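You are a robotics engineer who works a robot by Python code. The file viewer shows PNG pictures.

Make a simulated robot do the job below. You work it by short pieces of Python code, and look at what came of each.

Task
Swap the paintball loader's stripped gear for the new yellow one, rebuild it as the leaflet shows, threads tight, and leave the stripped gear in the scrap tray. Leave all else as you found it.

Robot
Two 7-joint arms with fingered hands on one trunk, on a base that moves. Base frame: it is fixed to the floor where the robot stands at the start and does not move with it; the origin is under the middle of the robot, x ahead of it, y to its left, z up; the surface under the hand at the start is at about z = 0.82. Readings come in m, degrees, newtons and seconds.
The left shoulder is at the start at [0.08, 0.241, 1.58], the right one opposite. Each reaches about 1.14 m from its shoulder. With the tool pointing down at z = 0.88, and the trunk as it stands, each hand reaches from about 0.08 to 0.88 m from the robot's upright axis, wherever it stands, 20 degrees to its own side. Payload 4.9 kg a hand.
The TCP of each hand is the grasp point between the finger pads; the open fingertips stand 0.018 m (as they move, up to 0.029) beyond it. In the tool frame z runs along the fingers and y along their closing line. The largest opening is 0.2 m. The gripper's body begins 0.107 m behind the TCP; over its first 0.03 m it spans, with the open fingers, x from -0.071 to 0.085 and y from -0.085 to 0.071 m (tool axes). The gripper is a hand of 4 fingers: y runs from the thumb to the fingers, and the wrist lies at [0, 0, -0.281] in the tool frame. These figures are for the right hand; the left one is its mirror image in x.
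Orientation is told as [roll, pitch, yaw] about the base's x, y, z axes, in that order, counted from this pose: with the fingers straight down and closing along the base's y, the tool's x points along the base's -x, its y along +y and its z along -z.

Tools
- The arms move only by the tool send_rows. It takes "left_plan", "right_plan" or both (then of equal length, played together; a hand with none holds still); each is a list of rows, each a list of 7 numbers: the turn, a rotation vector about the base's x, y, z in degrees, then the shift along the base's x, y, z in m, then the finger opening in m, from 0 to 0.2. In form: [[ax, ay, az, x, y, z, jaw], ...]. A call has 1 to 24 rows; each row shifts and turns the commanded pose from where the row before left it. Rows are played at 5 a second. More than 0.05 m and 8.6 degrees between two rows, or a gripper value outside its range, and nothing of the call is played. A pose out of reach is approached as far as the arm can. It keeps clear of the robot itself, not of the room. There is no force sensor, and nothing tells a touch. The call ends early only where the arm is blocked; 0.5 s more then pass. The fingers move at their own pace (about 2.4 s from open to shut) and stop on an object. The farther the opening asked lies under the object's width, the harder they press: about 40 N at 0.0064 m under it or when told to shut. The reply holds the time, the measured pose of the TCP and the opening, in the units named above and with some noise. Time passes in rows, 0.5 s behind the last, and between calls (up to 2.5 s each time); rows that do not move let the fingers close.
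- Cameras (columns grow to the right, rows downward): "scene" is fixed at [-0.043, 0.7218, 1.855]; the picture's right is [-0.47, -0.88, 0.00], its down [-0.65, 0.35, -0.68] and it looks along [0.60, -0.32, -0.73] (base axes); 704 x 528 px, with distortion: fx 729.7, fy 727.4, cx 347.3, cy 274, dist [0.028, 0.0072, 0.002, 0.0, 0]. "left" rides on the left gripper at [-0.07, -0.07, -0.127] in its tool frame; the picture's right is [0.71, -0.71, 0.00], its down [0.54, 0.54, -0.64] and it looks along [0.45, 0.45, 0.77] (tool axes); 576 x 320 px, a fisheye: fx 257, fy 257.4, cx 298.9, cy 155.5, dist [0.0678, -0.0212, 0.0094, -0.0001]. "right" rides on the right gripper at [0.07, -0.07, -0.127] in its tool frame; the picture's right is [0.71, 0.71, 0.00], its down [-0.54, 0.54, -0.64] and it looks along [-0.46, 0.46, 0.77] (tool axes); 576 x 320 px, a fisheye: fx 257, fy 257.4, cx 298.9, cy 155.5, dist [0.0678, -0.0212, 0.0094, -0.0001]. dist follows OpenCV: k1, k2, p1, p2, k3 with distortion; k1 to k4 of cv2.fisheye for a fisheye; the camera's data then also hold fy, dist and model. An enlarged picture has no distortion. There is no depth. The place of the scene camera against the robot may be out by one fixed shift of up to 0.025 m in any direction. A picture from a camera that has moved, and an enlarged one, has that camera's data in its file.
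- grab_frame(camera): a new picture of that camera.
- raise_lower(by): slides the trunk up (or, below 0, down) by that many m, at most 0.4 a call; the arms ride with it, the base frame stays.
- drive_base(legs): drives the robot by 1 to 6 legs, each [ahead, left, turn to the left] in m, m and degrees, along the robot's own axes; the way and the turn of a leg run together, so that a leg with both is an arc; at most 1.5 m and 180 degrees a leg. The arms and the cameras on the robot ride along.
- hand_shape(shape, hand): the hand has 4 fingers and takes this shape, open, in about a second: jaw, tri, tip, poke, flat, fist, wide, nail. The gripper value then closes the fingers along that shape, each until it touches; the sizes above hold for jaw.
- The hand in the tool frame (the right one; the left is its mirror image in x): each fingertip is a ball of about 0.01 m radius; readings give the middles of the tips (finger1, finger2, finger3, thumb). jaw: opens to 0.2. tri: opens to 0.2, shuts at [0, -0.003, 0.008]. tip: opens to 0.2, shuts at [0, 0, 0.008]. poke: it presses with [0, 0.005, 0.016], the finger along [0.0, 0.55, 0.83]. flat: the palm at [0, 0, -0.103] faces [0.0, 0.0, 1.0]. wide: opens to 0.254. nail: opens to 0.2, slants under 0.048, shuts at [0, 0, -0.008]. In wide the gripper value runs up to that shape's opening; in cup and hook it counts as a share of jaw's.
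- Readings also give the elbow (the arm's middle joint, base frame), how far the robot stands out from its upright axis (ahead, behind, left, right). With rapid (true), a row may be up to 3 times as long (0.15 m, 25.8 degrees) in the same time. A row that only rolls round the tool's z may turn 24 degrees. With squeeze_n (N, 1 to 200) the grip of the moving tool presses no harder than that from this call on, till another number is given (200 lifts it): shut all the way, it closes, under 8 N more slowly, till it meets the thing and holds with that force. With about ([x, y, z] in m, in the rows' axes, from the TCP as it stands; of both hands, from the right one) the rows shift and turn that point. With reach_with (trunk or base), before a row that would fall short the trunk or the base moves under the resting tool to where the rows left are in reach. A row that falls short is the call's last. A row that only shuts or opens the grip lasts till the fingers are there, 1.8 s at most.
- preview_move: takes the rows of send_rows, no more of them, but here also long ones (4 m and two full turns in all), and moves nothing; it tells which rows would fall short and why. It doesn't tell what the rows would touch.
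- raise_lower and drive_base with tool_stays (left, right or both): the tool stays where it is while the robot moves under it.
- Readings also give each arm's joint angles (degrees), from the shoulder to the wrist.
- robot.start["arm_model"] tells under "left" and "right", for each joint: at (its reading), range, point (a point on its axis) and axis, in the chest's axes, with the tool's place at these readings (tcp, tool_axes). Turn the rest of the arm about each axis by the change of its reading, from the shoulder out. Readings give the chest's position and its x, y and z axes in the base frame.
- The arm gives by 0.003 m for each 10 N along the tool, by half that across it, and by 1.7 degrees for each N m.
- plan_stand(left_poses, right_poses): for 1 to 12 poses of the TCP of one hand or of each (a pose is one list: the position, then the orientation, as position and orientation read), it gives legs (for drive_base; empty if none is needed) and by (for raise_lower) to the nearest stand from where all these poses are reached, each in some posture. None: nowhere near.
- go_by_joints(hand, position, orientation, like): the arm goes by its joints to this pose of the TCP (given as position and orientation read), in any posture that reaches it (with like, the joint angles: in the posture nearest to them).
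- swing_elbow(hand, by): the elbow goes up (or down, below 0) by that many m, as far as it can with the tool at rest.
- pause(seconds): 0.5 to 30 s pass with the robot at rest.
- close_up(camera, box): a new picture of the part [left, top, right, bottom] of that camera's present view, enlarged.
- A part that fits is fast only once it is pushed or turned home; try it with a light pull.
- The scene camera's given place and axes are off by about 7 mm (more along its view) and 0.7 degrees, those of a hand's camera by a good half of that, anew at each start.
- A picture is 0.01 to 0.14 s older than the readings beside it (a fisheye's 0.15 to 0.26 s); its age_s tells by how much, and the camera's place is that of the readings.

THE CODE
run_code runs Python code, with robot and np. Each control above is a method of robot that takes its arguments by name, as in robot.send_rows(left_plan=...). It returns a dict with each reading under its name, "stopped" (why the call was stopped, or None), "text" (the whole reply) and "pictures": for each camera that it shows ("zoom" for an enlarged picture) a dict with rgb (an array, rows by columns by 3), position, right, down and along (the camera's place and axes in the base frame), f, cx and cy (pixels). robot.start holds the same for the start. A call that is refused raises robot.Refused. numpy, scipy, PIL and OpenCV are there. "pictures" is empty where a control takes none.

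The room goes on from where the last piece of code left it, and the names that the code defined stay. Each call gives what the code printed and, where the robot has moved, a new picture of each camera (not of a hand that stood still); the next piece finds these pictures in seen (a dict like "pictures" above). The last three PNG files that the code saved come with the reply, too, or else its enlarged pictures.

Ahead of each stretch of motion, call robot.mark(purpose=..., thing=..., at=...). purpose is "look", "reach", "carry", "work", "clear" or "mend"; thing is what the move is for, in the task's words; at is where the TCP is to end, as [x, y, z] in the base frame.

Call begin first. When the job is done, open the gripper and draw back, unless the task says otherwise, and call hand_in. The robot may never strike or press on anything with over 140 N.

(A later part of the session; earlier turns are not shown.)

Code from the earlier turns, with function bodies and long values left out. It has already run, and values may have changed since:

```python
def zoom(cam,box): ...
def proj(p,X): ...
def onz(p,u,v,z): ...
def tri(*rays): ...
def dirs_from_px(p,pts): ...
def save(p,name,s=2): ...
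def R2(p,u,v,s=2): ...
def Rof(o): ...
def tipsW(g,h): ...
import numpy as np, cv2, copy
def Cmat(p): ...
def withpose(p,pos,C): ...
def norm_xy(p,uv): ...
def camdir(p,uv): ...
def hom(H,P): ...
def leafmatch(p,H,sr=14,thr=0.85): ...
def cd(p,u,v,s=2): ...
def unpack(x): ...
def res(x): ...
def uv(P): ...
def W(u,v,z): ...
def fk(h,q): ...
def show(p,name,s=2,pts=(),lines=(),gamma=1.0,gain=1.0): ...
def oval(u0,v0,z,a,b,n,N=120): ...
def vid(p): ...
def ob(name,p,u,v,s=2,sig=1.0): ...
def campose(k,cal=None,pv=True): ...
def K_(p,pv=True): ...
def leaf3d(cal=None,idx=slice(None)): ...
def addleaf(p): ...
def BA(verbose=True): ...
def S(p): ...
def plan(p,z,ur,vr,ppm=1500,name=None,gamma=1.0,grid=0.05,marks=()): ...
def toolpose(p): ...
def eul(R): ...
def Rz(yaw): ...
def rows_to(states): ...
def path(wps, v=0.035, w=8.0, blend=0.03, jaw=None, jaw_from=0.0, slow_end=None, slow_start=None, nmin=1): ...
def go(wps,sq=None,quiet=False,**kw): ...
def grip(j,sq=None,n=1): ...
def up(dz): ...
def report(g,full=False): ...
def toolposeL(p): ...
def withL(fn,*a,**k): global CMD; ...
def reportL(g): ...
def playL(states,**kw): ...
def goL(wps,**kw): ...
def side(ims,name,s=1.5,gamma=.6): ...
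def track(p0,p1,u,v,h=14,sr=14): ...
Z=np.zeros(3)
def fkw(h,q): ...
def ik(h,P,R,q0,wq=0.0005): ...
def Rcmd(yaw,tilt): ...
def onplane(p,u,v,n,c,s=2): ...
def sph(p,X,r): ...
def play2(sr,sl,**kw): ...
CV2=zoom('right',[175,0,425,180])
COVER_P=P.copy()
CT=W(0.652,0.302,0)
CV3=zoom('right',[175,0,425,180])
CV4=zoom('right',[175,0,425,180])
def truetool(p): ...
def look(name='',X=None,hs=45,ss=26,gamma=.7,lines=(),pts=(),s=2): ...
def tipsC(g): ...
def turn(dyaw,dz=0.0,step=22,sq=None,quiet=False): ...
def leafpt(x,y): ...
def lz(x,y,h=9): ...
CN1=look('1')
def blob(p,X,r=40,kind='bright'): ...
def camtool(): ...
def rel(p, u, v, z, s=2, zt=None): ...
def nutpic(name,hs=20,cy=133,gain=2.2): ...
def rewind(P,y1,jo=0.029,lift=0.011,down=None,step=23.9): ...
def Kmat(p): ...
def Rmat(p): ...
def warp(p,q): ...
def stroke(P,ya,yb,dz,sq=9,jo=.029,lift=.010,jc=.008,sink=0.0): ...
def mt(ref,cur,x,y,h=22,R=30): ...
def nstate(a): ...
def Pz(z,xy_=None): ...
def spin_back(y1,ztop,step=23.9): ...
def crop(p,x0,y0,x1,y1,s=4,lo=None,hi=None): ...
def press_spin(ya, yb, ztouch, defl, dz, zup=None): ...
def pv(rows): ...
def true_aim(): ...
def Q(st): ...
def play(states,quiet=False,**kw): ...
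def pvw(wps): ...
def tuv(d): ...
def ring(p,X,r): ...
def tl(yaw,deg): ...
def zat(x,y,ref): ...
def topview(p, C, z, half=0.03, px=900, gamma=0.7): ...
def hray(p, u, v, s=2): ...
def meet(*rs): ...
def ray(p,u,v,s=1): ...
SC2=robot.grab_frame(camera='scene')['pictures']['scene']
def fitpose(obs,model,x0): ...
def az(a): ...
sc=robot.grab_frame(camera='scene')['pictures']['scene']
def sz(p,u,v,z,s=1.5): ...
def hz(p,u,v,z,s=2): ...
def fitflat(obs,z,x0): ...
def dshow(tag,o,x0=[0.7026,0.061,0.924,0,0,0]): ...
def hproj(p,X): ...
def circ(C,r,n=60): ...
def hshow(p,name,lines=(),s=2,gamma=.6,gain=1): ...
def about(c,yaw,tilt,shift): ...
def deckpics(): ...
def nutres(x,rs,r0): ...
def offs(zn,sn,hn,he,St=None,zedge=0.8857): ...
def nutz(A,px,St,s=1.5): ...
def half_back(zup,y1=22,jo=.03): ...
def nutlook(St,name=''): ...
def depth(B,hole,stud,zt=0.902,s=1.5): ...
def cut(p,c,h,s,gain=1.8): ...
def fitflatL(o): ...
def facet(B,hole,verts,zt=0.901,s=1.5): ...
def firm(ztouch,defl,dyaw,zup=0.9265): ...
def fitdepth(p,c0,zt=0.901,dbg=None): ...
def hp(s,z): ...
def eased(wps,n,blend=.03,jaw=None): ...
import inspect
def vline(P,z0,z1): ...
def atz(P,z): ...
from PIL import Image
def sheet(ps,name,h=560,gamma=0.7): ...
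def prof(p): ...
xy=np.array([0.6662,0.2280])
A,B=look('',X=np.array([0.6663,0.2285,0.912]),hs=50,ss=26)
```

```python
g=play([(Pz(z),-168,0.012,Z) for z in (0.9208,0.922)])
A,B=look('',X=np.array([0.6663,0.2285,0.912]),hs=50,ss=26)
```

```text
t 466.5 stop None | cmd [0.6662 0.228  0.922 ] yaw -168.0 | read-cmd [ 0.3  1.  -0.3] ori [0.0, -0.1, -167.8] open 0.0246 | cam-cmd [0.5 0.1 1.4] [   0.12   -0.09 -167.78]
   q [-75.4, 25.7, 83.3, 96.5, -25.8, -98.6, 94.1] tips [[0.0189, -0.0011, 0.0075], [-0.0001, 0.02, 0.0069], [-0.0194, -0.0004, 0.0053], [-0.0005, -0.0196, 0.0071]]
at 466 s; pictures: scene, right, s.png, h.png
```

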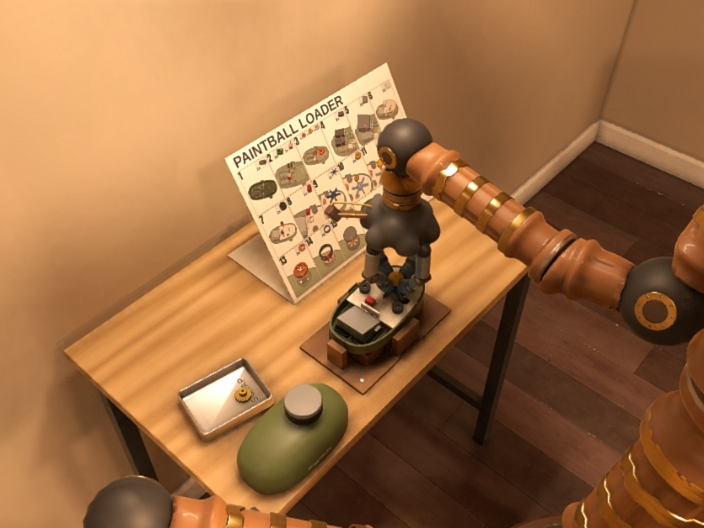

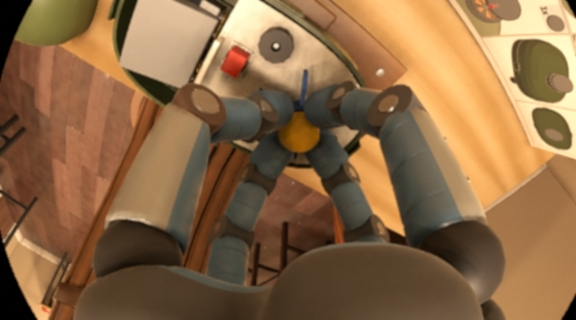

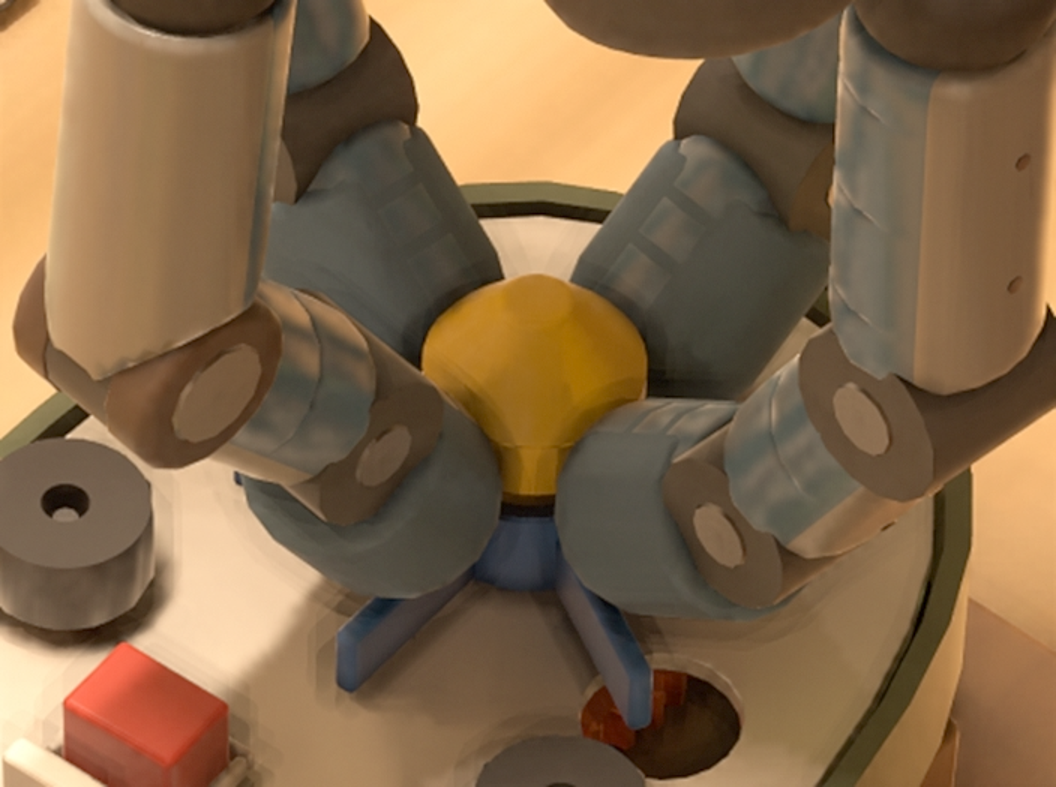

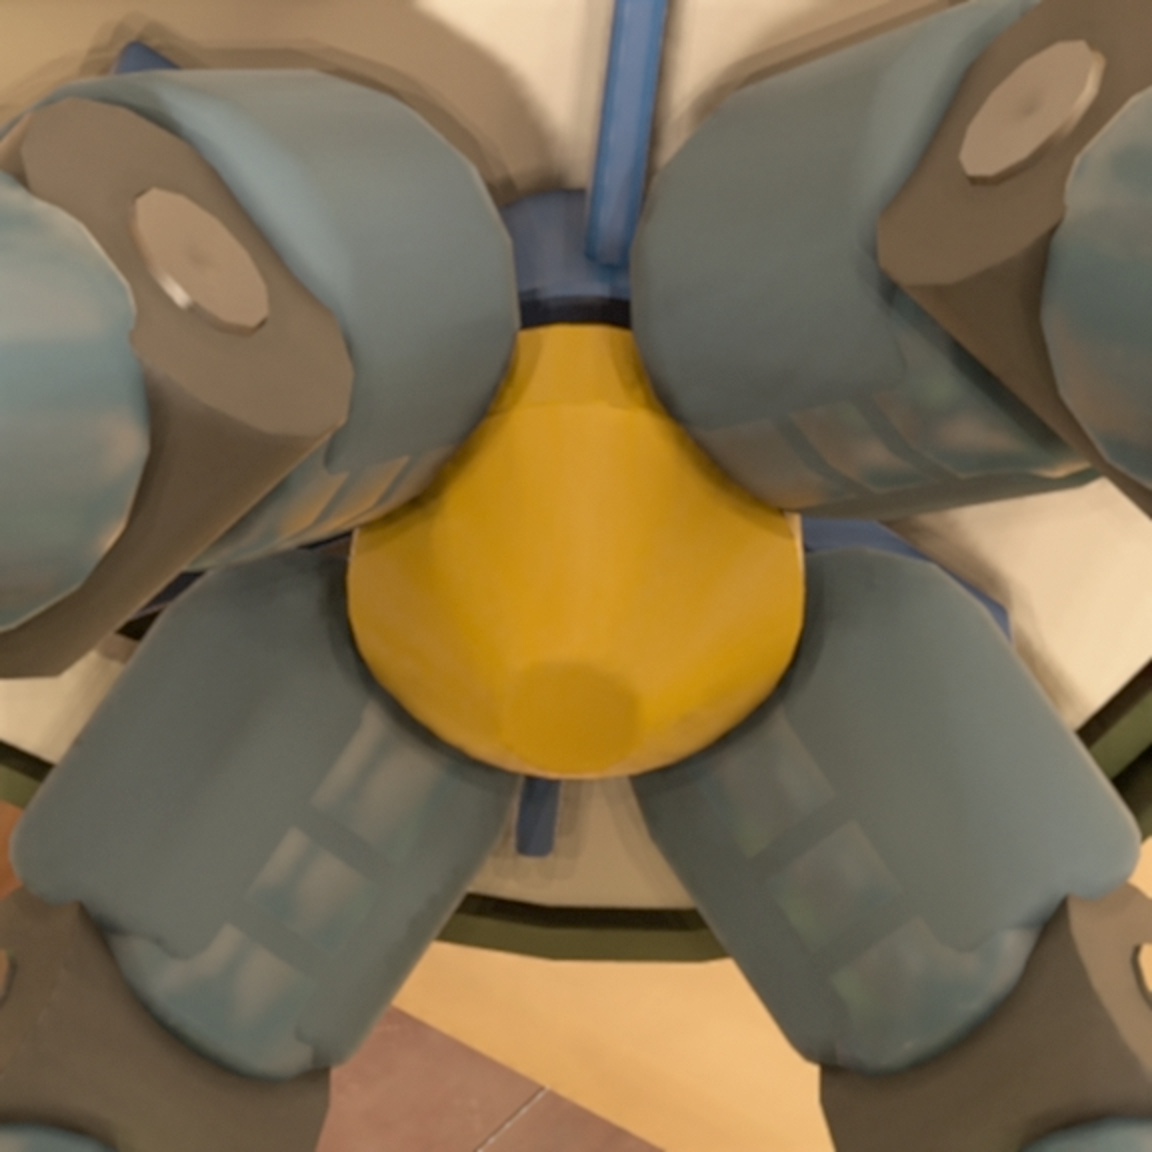

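```python
g=play([(Pz(z),-168,0.012,Z) for z in (0.920,0.918,0.9163)],quiet=True)
robot.mark(purpose='clear',thing='yellow cone',at=[float(xy[0]),float(xy[1]),0.96])
g=play([(Pz(0.9168),-168,0.04,Z)],quiet=True)
g=play([(Pz(z),-168,j,Z) for z,j in ((0.921,0.04),(0.932,0.045),(0.947,0.06),(0.962,0.08))])
A,B=look('',X=np.array([0.6663,0.2285,0.905]),hs=70,ss=30)
print(CT,uv(CT),COVER_P)
```

```text
t 470.6 stop None | cmd [0.6662 0.228  0.962 ] yaw -168.0 | read-cmd [0.5 0.  0.3] ori [-0.1, -0.2, -167.8] open 0.0796 | cam-cmd [2.1 0.3 1.9] [   0.14   -0.07 -167.66]
   q [-74.3, 27.1, 81.3, 100.8, -27.4, -103.4, 92.5] tips [[0.0497, 0.0, 0.0083], [-0.0005, 0.0496, 0.0078], [-0.0492, 0.0001, 0.0085], [-0.0007, -0.0499, 0.0076]]
[0.512  0.5041 0.    ] [0.652 0.302 0.   ] [0.6471 0.2737 0.915 ]
at 471 s; pictures: scene, right, s.png, h.png
```

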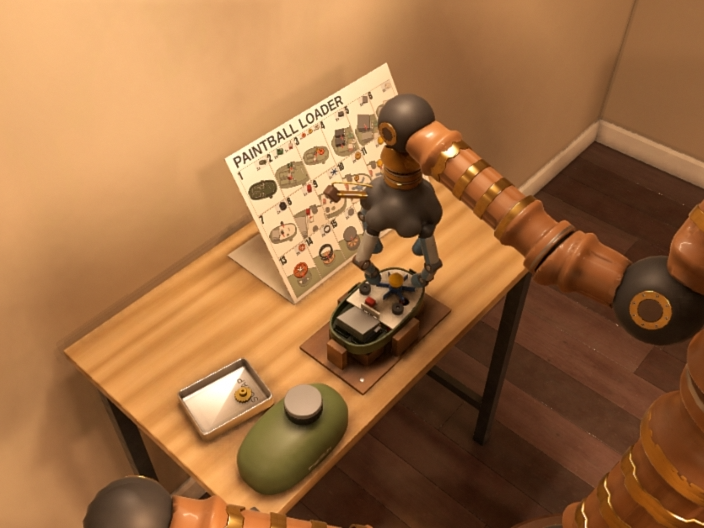

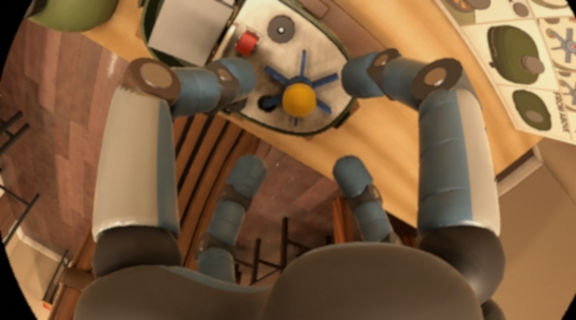

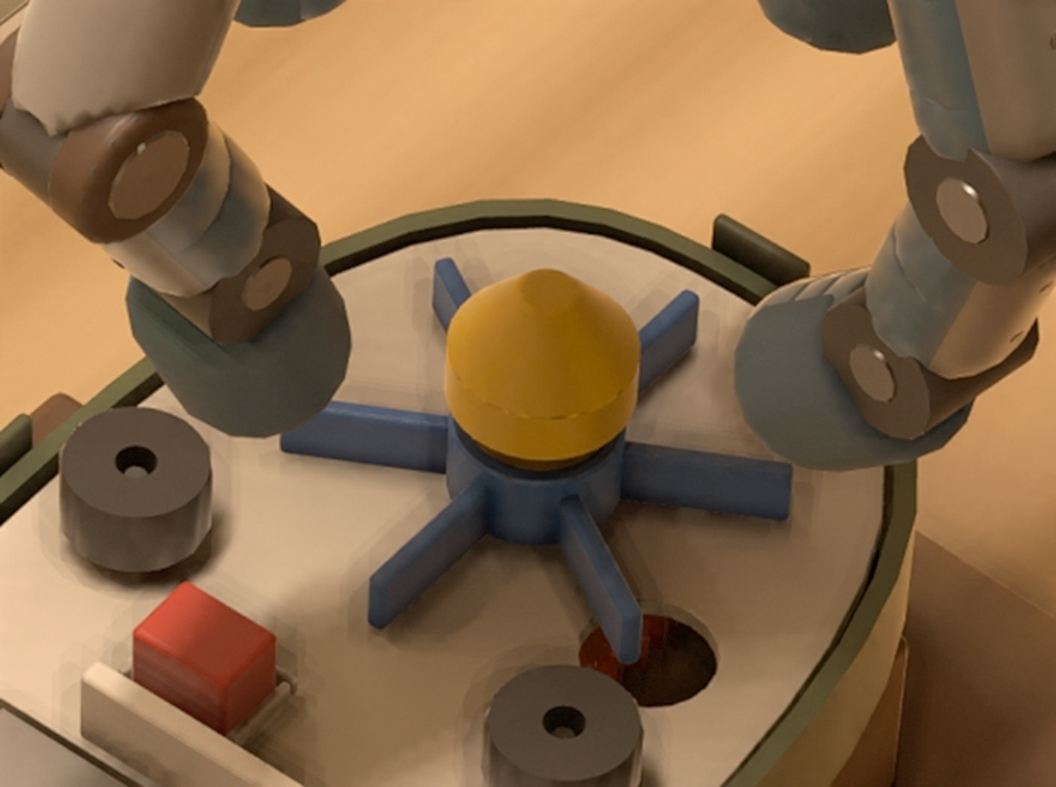

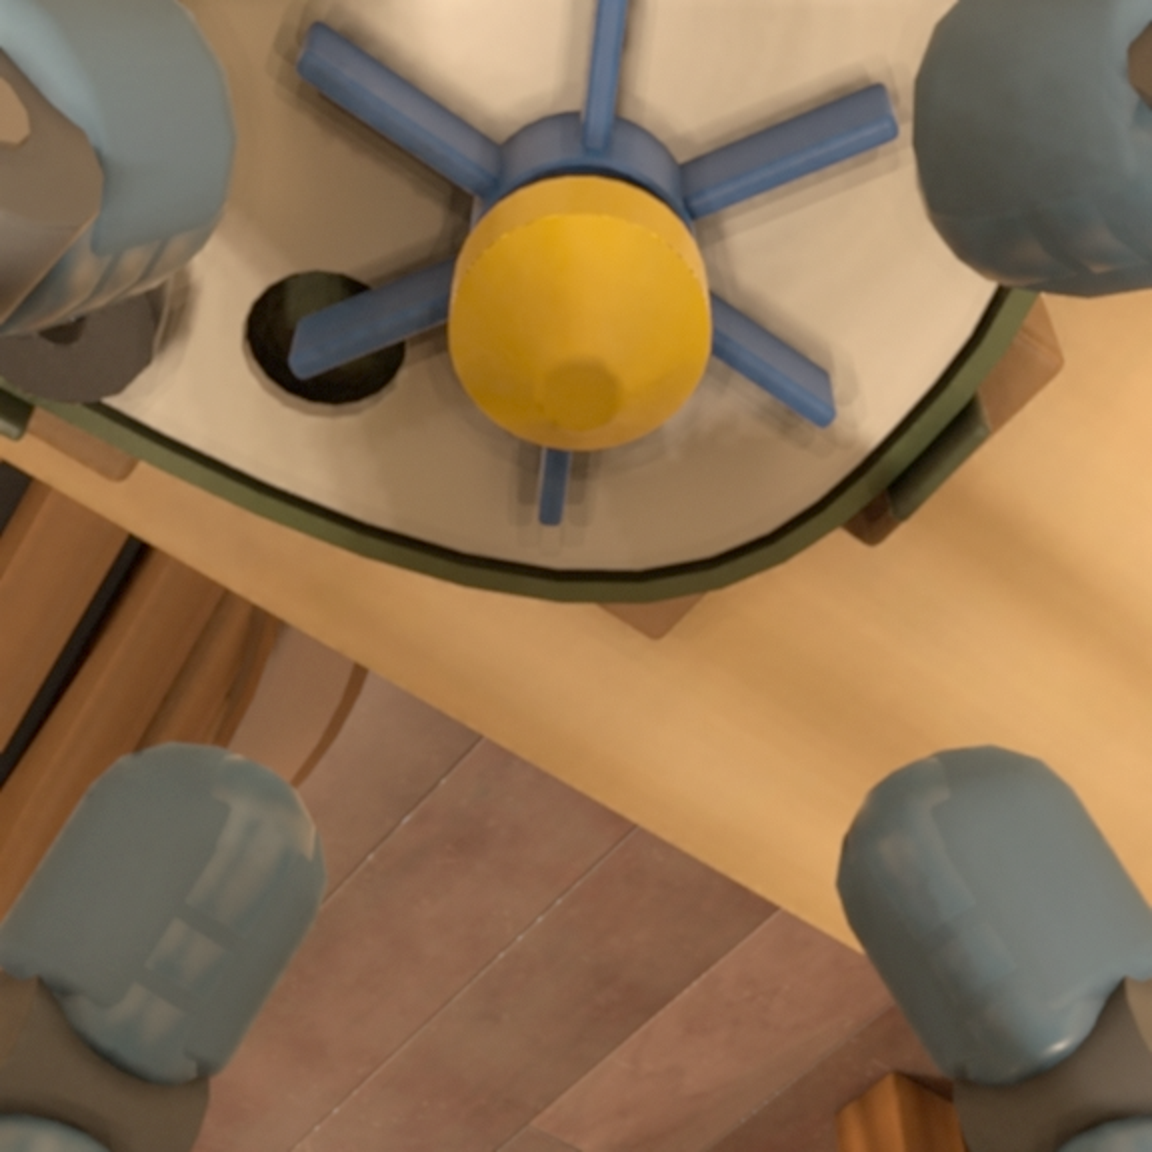

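```python
for k in ['CV0','CV1','CV2','CV3','CV4']:
    p=globals()[k]
    if isinstance(p,dict): p=[p]
    print(k,len(p),[ (q['rgb'].shape,np.round(q['position'],3),round(q['f'])) if isinstance(q,dict) and 'rgb' in q else q for q in p])
def aslist(p): return [p] if isinstance(p,dict) else [q for q in p if isinstance(q,dict) and 'rgb' in q]
sheet(aslist(CV2),'r1.png',h=700); sheet(aslist(CV3),'r2.png',h=700); sheet(aslist(CV4),'r3.png',h=700)
```

```text
CV0 1 [((576, 576, 3), array([0.556, 0.242, 1.042]), 492)]
CV1 1 [((576, 576, 3), array([0.555, 0.242, 1.044]), 492)]
CV2 1 [((576, 576, 3), array([0.554, 0.24 , 1.054]), 492)]
CV3 1 [((576, 576, 3), array([0.421, 0.472, 0.974]), 492)]
CV4 1 [((576, 576, 3), array([0.42 , 0.472, 0.974]), 492)]
at 471 s; pictures: r1.png, r2.png, r3.png
```

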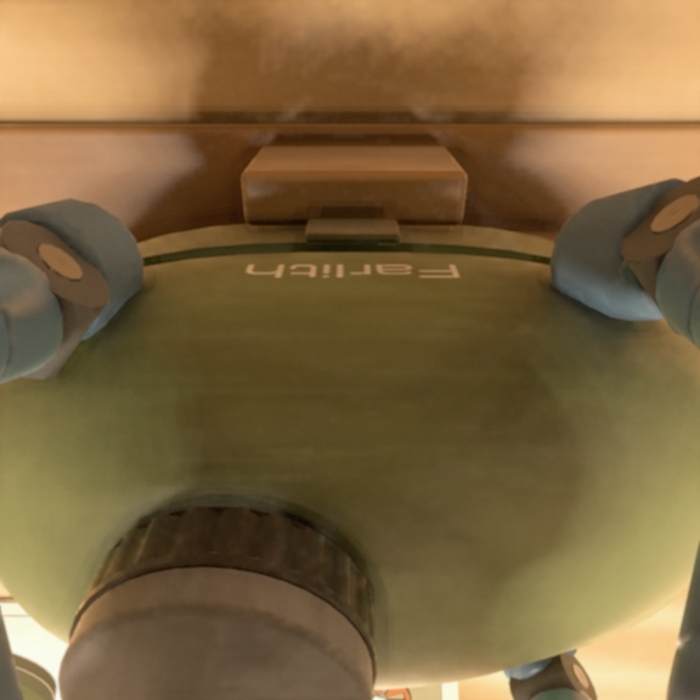

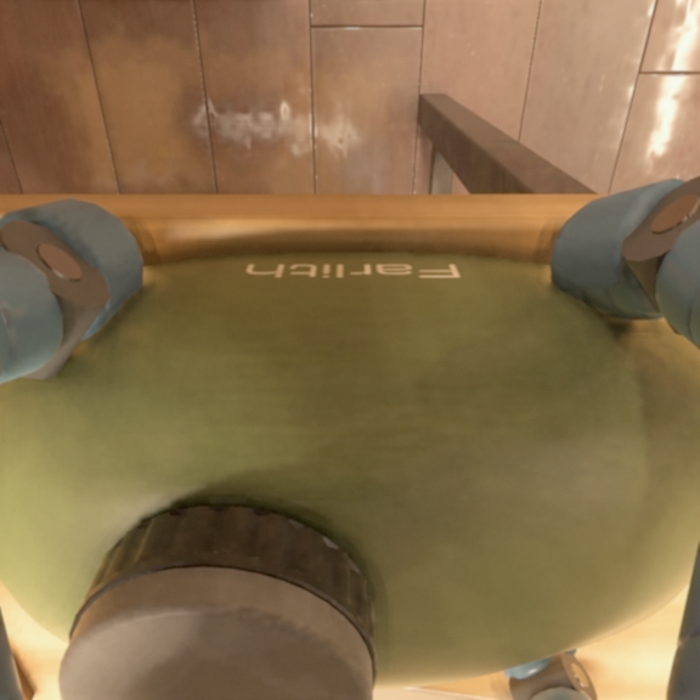

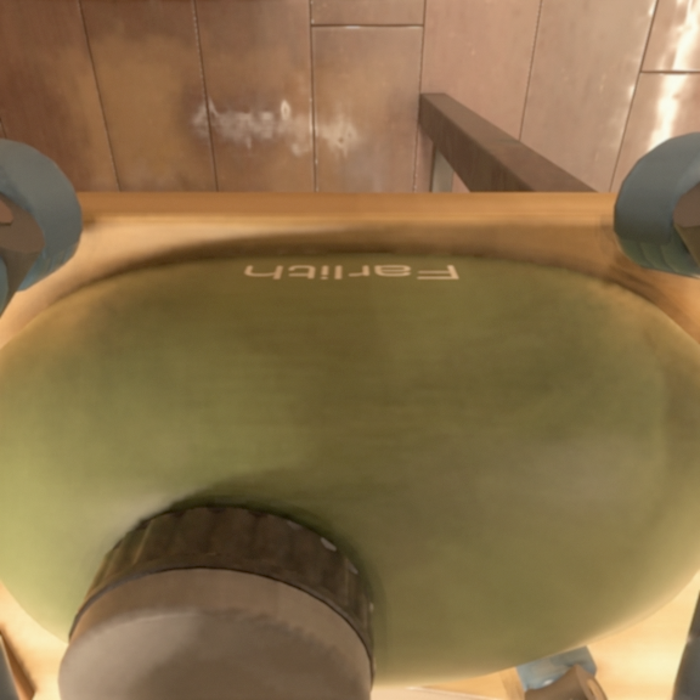

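```python
names=[]
for k,v in list(globals().items()):
    if isinstance(v,dict) and 'rgb' in v and 'position' in v: names.append((k,tuple(np.round(v['position'],2)),round(v['f'])))
print([ (n[0],n[2]) for n in names if abs(n[1][2]-1.855)<0.01])
C=zoom('scene',[215,370,375,500])
show(C,'s.png',s=1.5,gamma=0.7,lines=[circ(W(0.652,0.302,0.8185),0.094),vline(W(0.652,0.302,0),0.8185,0.93)]) if False else show(S(C),'s.png',s=1.5,gamma=0.7,lines=[circ(W(0.652,0.302,0.835),0.094),vline(W(0.652,0.302,0),0.8185,0.93)])
```

```text
[('S0', 730), ('Z0', 1625), ('w', 11091), ('ZL', 2548), ('ST', 982), ('F1', 7950), ('F2', 7950), ('q', 5300), ('L', 9077), ('G1', 7950), ('ST1', 2128), ('SC1', 730), ('A', 6369), ('TAB0', 7341), ('IN0', 4339), ('I1', 6369), ('I2', 5098), ('REF0', 4772), ('SH0', 6369), ('A0', 7207), ('A1', 7341), ('SH1', 5300), ('N0', 5300), ('sc', 730), ('A2', 5087), ('A3', 7950), ('A6', 7950), ('A7', 7950), ('A8', 7950), ('A9', 7950), ('A4w', 7950), ('A10', 7950), ('LD1', 7950), ('F0', 7950), ('A16', 7346), ('A18', 7346), ('F3', 7950), ('F4', 7950), ('F5', 7950), ('A20', 7346), ('A21', 7346), ('LD2', 7083), ('G2', 7346), ('SC2', 730), ('M1', 4242), ('M3', 4238), ('M5', 8484), ('M6', 3635), ('M7', 3635), ('G3', 9077), ('D', 5614), ('N', 10905), ('Sd', 5614), ('LB', 6369), ('LD3', 5087), ('LD4', 7950), ('A0_', 6360), ('NA1', 11091), ('NA2', 11091), ('NA3', 11091), ('Z_', 9553), ('Z2', 9553), ('NA4', 11091), ('NA5', 11091), ('LD5', 7950), ('FA1', 11091), ('FA2', 11091), ('PS', 10039), ('SH2', 7643), ('PDA', 7335), ('SH3', 6369)]
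at 471 s; pictures: s.png
```

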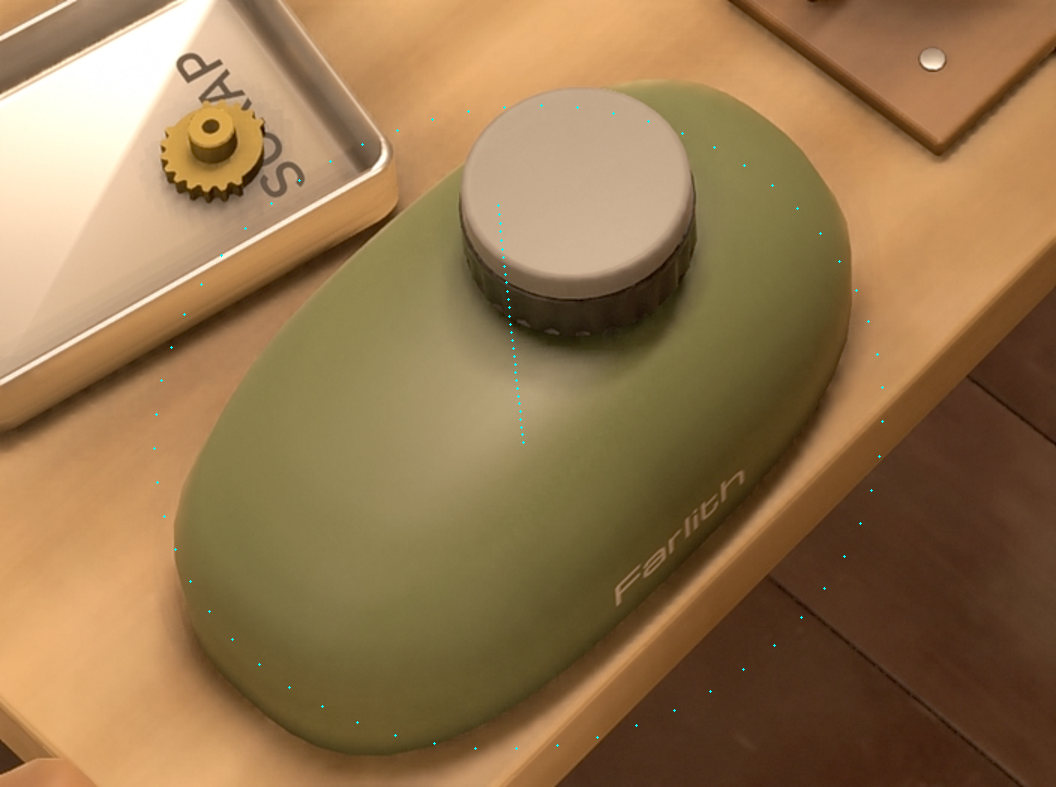

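```python
for z in (0.90,0.905,0.91,0.915,0.92): print(z,uv(sz(C,577,183,z)))
now=robot.grab_frame(camera='scene')['pictures']['scene']
ims=[Image.fromarray(p['rgb'][370:500,215:375]).resize((480,390),Image.BICUBIC) for p in (sc,SC2,now)]
o=Image.new('RGB',(1440,390)); [o.paste(i,(480*k,0)) for k,i in enumerate(ims)]; o.save('r1.png')
st=path([(W(0.69,0.06,0.985),-140),(W(0.66,0.25,0.985),-45),(W(0.652,0.302,0.965),-25.3),(W(0.652,0.302,0.895),-25.3)],v=0.03,w=8.2,blend=0.03,jaw=0.175)
print(len(st),[(np.round(uv(s[0]),3),round(s[1]),round(s[2],3)) for s in st])
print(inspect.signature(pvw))
```

```text
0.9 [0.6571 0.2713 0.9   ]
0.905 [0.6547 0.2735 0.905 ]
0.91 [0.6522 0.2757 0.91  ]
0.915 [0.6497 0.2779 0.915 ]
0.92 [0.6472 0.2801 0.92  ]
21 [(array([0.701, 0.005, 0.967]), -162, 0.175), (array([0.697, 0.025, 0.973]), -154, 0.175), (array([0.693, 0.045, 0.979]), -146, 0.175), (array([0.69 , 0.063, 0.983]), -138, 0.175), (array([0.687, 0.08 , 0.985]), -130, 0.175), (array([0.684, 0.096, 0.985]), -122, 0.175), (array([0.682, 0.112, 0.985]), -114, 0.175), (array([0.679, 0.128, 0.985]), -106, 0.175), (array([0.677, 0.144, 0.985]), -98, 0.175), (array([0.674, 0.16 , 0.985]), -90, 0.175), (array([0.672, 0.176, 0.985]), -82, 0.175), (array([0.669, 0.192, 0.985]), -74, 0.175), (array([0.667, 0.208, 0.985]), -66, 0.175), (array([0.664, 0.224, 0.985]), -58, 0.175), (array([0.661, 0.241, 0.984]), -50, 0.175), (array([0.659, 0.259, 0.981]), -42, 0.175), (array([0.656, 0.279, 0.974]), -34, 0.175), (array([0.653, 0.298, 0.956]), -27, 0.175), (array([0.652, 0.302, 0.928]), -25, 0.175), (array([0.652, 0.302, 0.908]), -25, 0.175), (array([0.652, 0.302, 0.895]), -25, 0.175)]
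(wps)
at 471 s; pictures: r1.png
```

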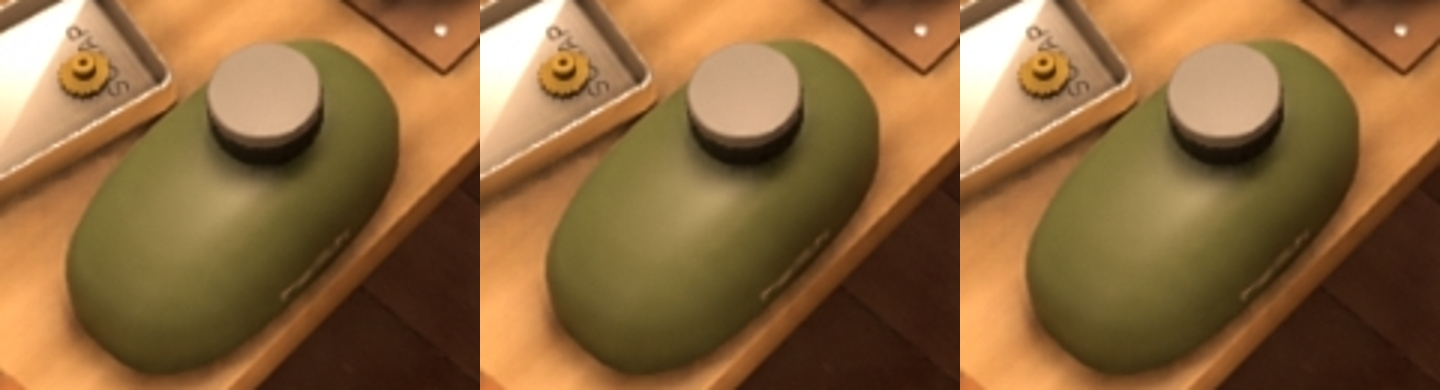

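```python
st=path([(W(0.69,0.06,0.985),-140),(W(0.66,0.25,0.985),-45),(W(0.652,0.302,0.965),-25.3),(W(0.652,0.302,0.885),-25.3)],v=0.03,w=8.2,blend=0.03,jaw=0.168)
rows=rows_to(st) if False else None
try:
    print(pvw([(W(0.69,0.06,0.985),-140),(W(0.66,0.25,0.985),-45),(W(0.652,0.302,0.965),-25.3),(W(0.652,0.302,0.845),-25.3)]))
except Exception as e: print('pvw',e)
robot.mark(purpose='reach',thing='top cover',at=[float(CT[0]),float(CT[1]),0.845])
g=play(st)
H=zoom('right',[149,0,449,300]); print(H['f'],CV4['f'],H['cx'],H['cy'],CV4['cx'],CV4['cy'])
Lz=zoom('scene',[335,255,435,330]); show(Lz,'s.png',s=1.5,gamma=0.7); show(H,'h.png',s=1.5,gamma=0.7)
```

```text
(5, 'every row is in reach\nright fingertips at the last pose, as now bent (base frame): [[0.468, 0.525, 0.837], [0.533, 0.549, 0.837], [0.556, 0.484, 0.837], [0.491, 0.459, 0.837]]')
t 475.3 stop None | cmd [0.512  0.5041 0.885 ] yaw -25.3 | read-cmd [ 0.1 -0.2 -0.1] ori [-0.2, -0.1, -25.0] open 0.1680 | cam-cmd [ 2.3 -0.1  0.9] [ -0.09  -0.02 -25.03]
   q [-63.0, 30.8, 37.7, 64.2, -18.3, -89.3, -7.7] tips [[0.0945, 0.0005, 0.009], [0.0003, 0.0931, 0.0089], [-0.0935, 0.0005, 0.0077], [0.0007, -0.0939, 0.0081]]
395.0 492.1 287.6 300.9 284.9 441.8
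at 475 s; pictures: scene, right, s.png, h.png
```

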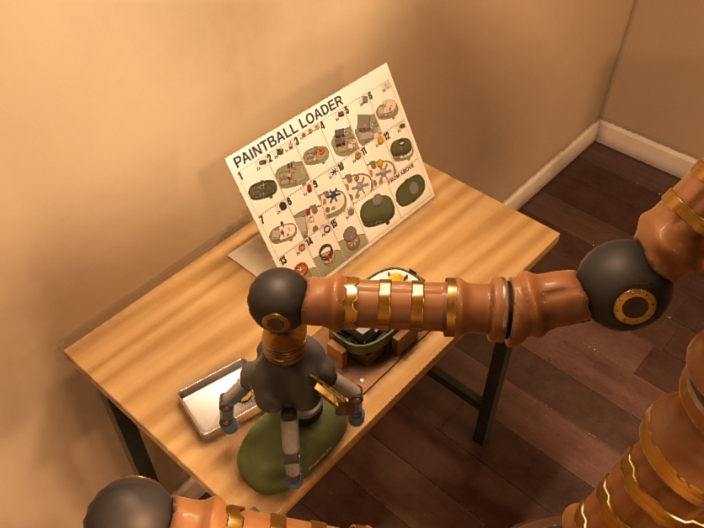

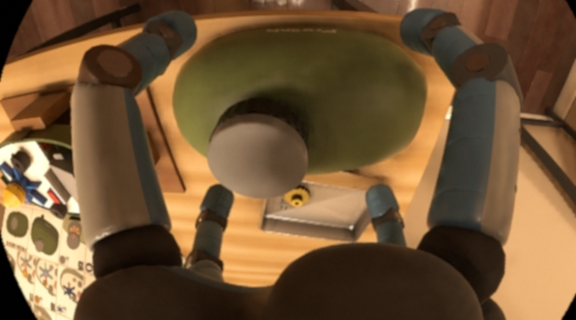

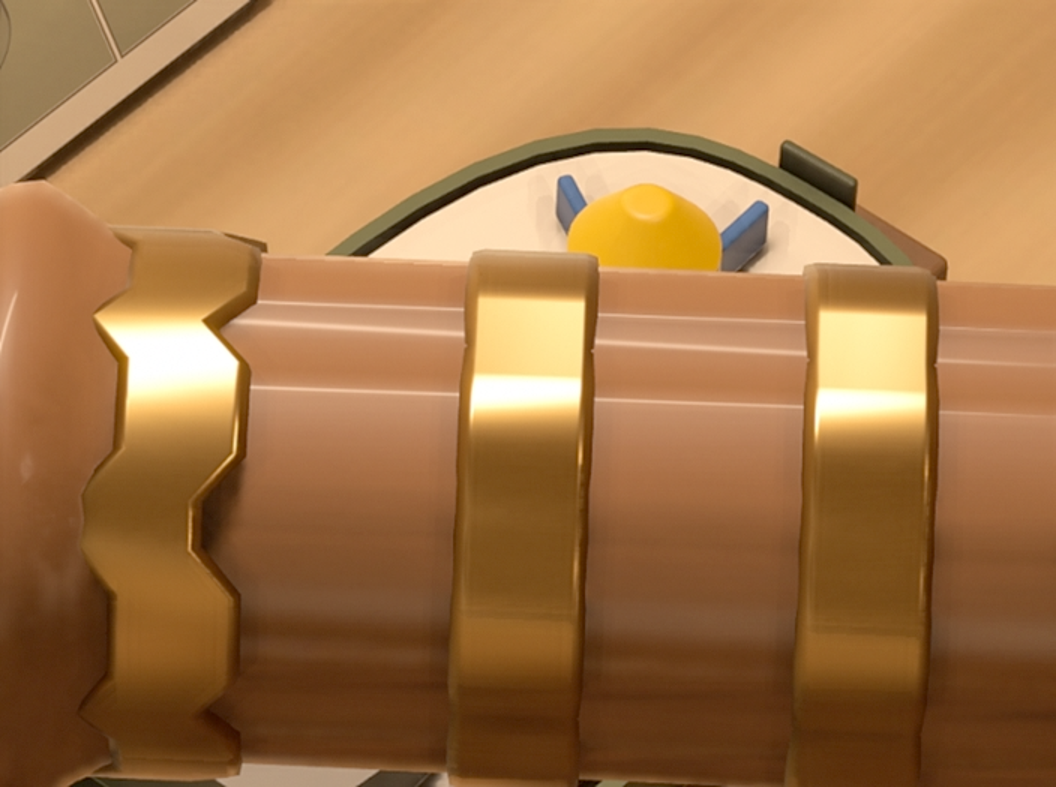

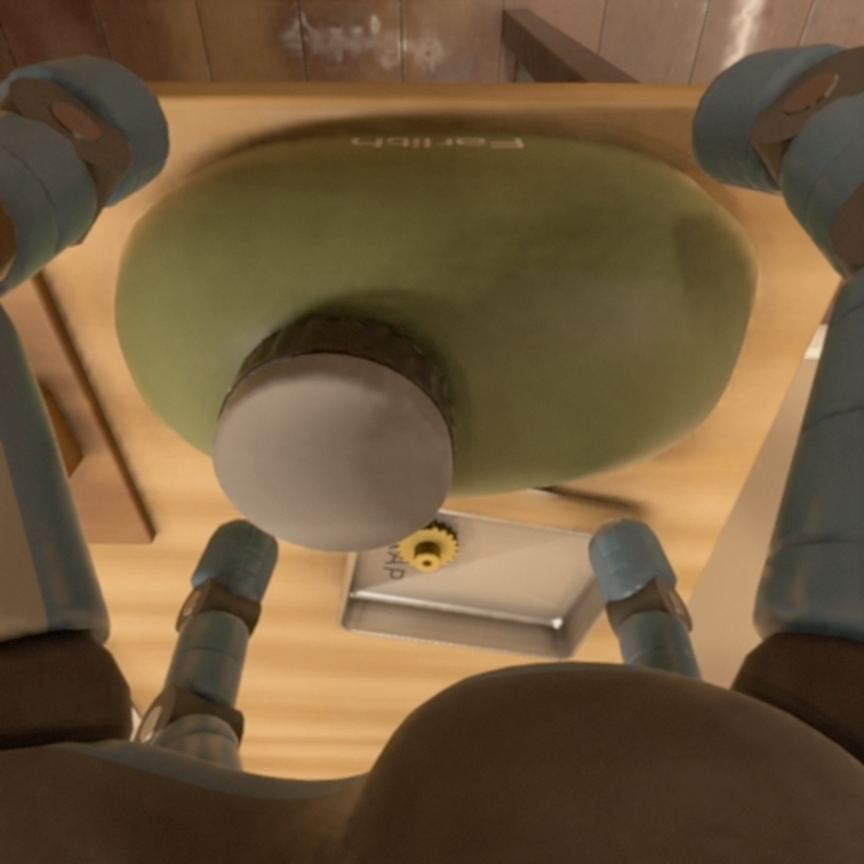

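```python
for b in ([170,0,430,260],[180,0,420,240],[175,0,425,250],[200,0,400,200],[190,0,410,220],[180,0,420,120],[180,0,420,140],[170,0,430,140],[180,0,420,160],[190,0,410,130]):
    q=zoom('right',b); print(b,q['f'],q['cx'],q['cy'],q['rgb'].shape)
L1=zoom('scene',[222,58,442,223]); show(L1,'l1.png',s=2,gamma=0.9)
L2=zoom('scene',[250,150,440,292]); show(L2,'l2.png',s=2,gamma=0.9)
```

```text
[170, 0, 430, 260] 470.2 284.9 352.0 (576, 576, 3)
[180, 0, 420, 240] 516.0 284.8 381.2 (576, 576, 3)
[175, 0, 425, 250] 492.1 284.9 366.1 (576, 576, 3)
[200, 0, 400, 200] 633.7 284.2 453.9 (576, 576, 3)
[190, 0, 410, 220] 569.9 284.6 414.8 (576, 576, 3)
[180, 0, 420, 120] 516.0 284.8 510.1 (576, 576, 3)
[180, 0, 420, 140] 516.0 284.8 489.9 (576, 576, 3)
[170, 0, 430, 140] 470.2 284.9 474.3 (576, 576, 3)
[180, 0, 420, 160] 516.0 284.8 469.6 (576, 576, 3)
[190, 0, 410, 130] 569.9 284.6 519.7 (576, 576, 3)
at 475 s; pictures: l1.png, l2.png
```

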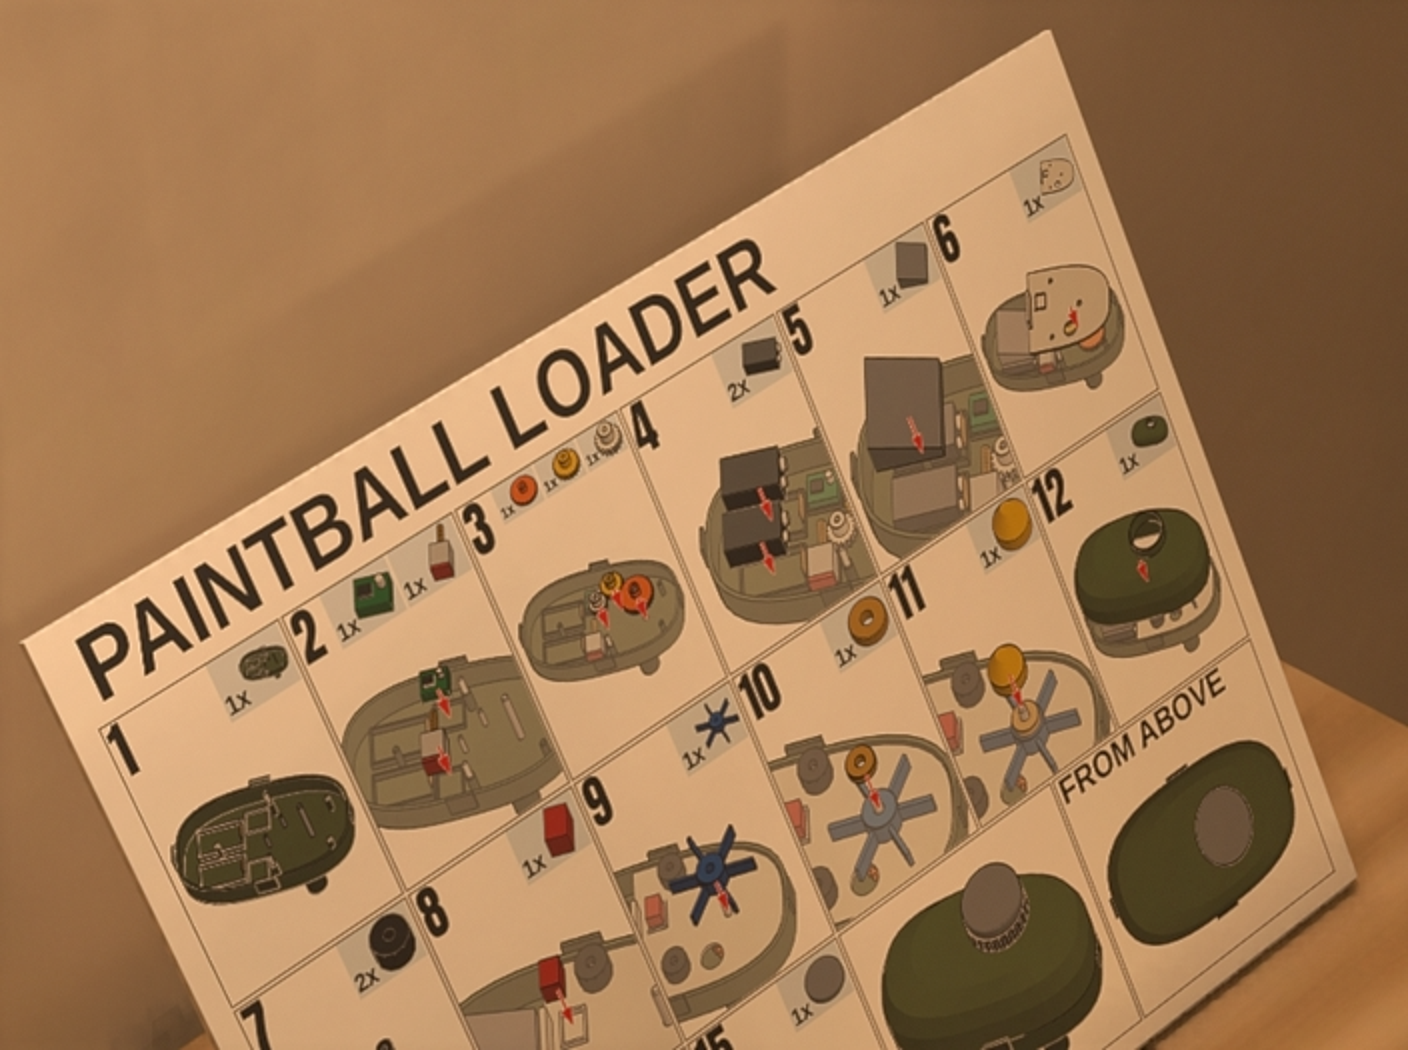

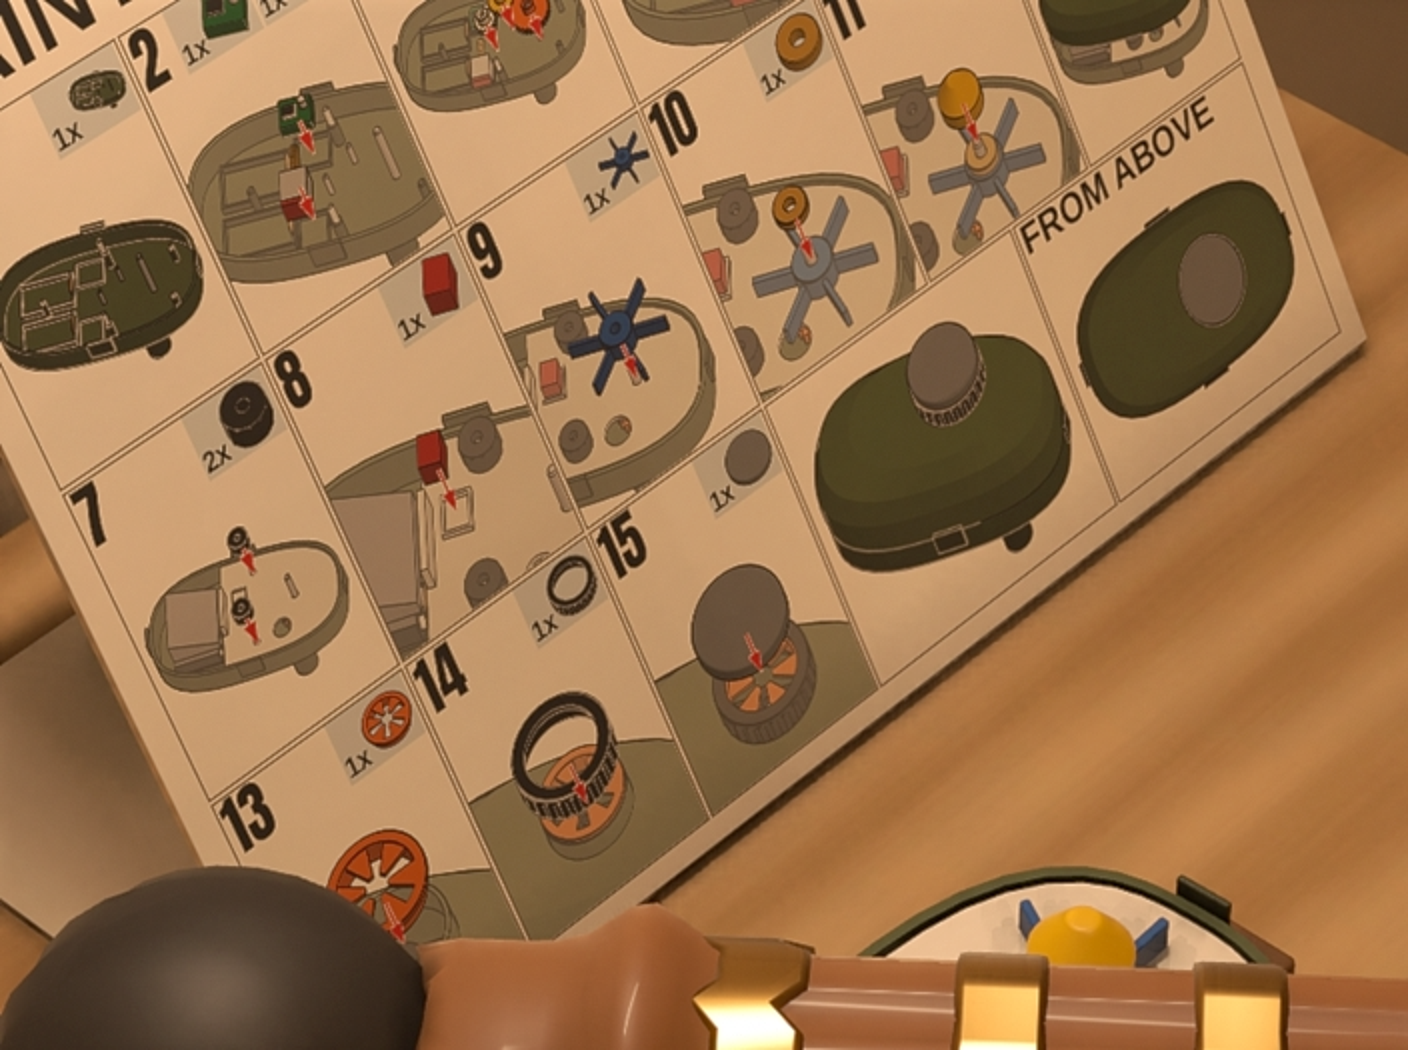

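```python
xy=CT[:2].copy()
g=play([(Pz(z),-25.3,0.168,Z) for z in (0.872,0.858,0.849,0.845)])
for h in (170,175,180):
    q=zoom('right',[175,0,425,h]); print(h,q['cy'])
    if abs(q['cy']-441.8)<0.3: CVBOX=[175,0,425,h]; H=q
sheet([CV4,H],'r1.png',h=750)
```

```text
t 476.6 stop None | cmd [0.512  0.5041 0.845 ] yaw -25.3 | read-cmd [0.3 0.6 0.5] ori [-0.2, -0.1, -25.0] open 0.1680 | cam-cmd [ 1.9 -1.   1.2] [ -0.06   0.03 -25.09]
   q [-61.1, 31.3, 37.2, 57.3, -18.5, -83.3, -6.9] tips [[0.0945, 0.0005, 0.009], [0.0003, 0.0931, 0.0089], [-0.0935, 0.0005, 0.0077], [0.0007, -0.0939, 0.0081]]
170 452.1
175 446.9
180 441.8
at 477 s; pictures: scene, right, r1.png
```

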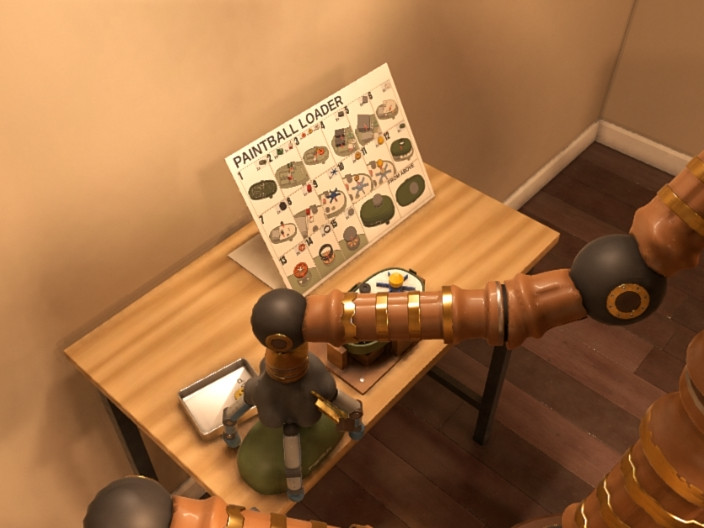

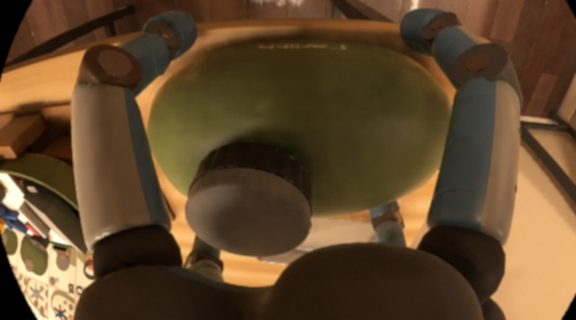

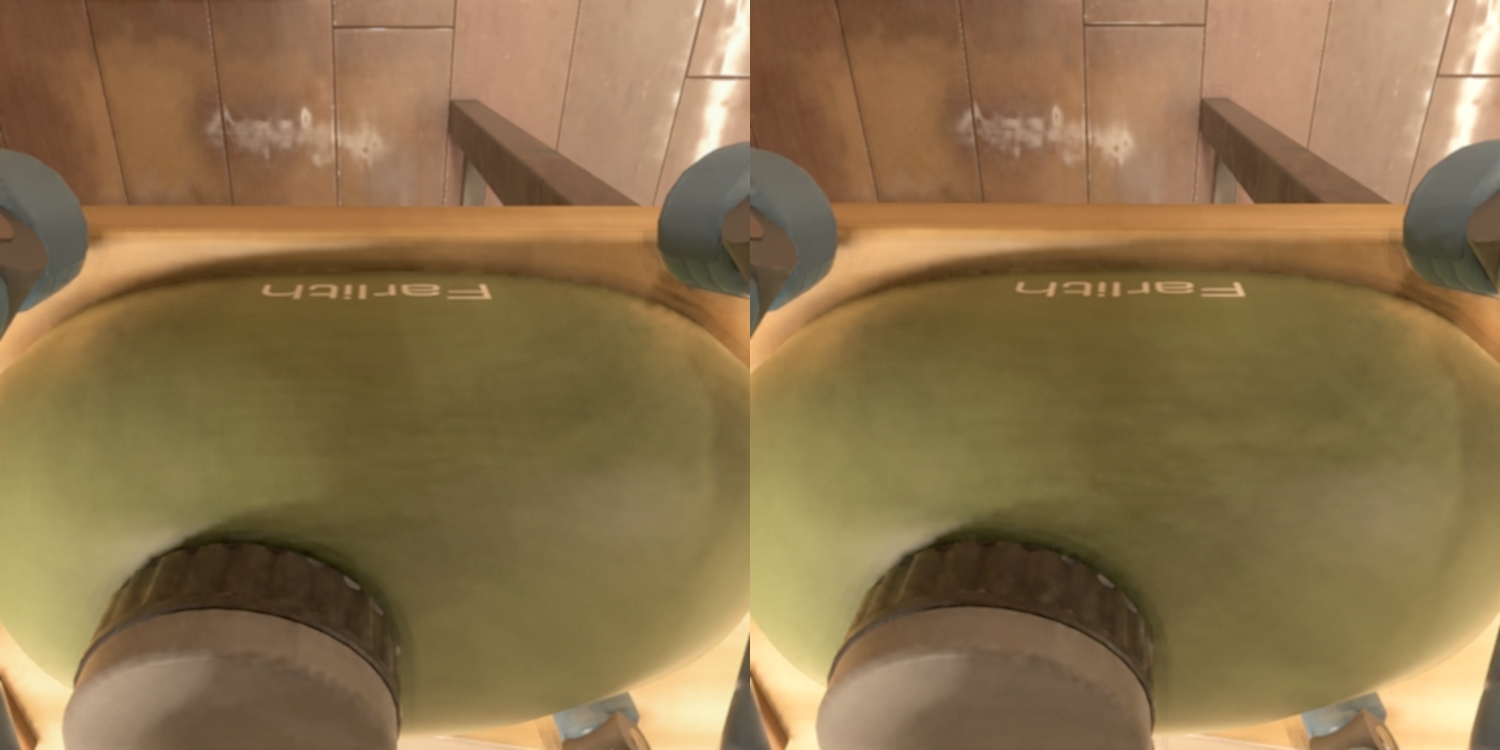

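```python
g=play([(Pz(0.845),-25.3,0.125,Z)],squeeze_n=25)
H=zoom('right',CVBOX)
sheet([CV3,H],'r1.png',h=750)
```

```text
t 477.9 stop None | cmd [0.512  0.5041 0.845 ] yaw -25.3 | read-cmd [0.3 0.8 0.3] ori [-0.3, -0.1, -25.0] open 0.1397 | cam-cmd [ 2.  -0.7  1.1] [ -0.16   0.03 -25.11]
   q [-61.0, 31.4, 37.2, 57.1, -18.6, -83.3, -6.9] tips [[0.0793, -0.0017, 0.0077], [-0.0009, 0.0791, 0.008], [-0.0784, -0.0001, 0.0074], [0.0002, -0.0826, 0.0086]]
at 478 s; pictures: scene, right, r1.png
```

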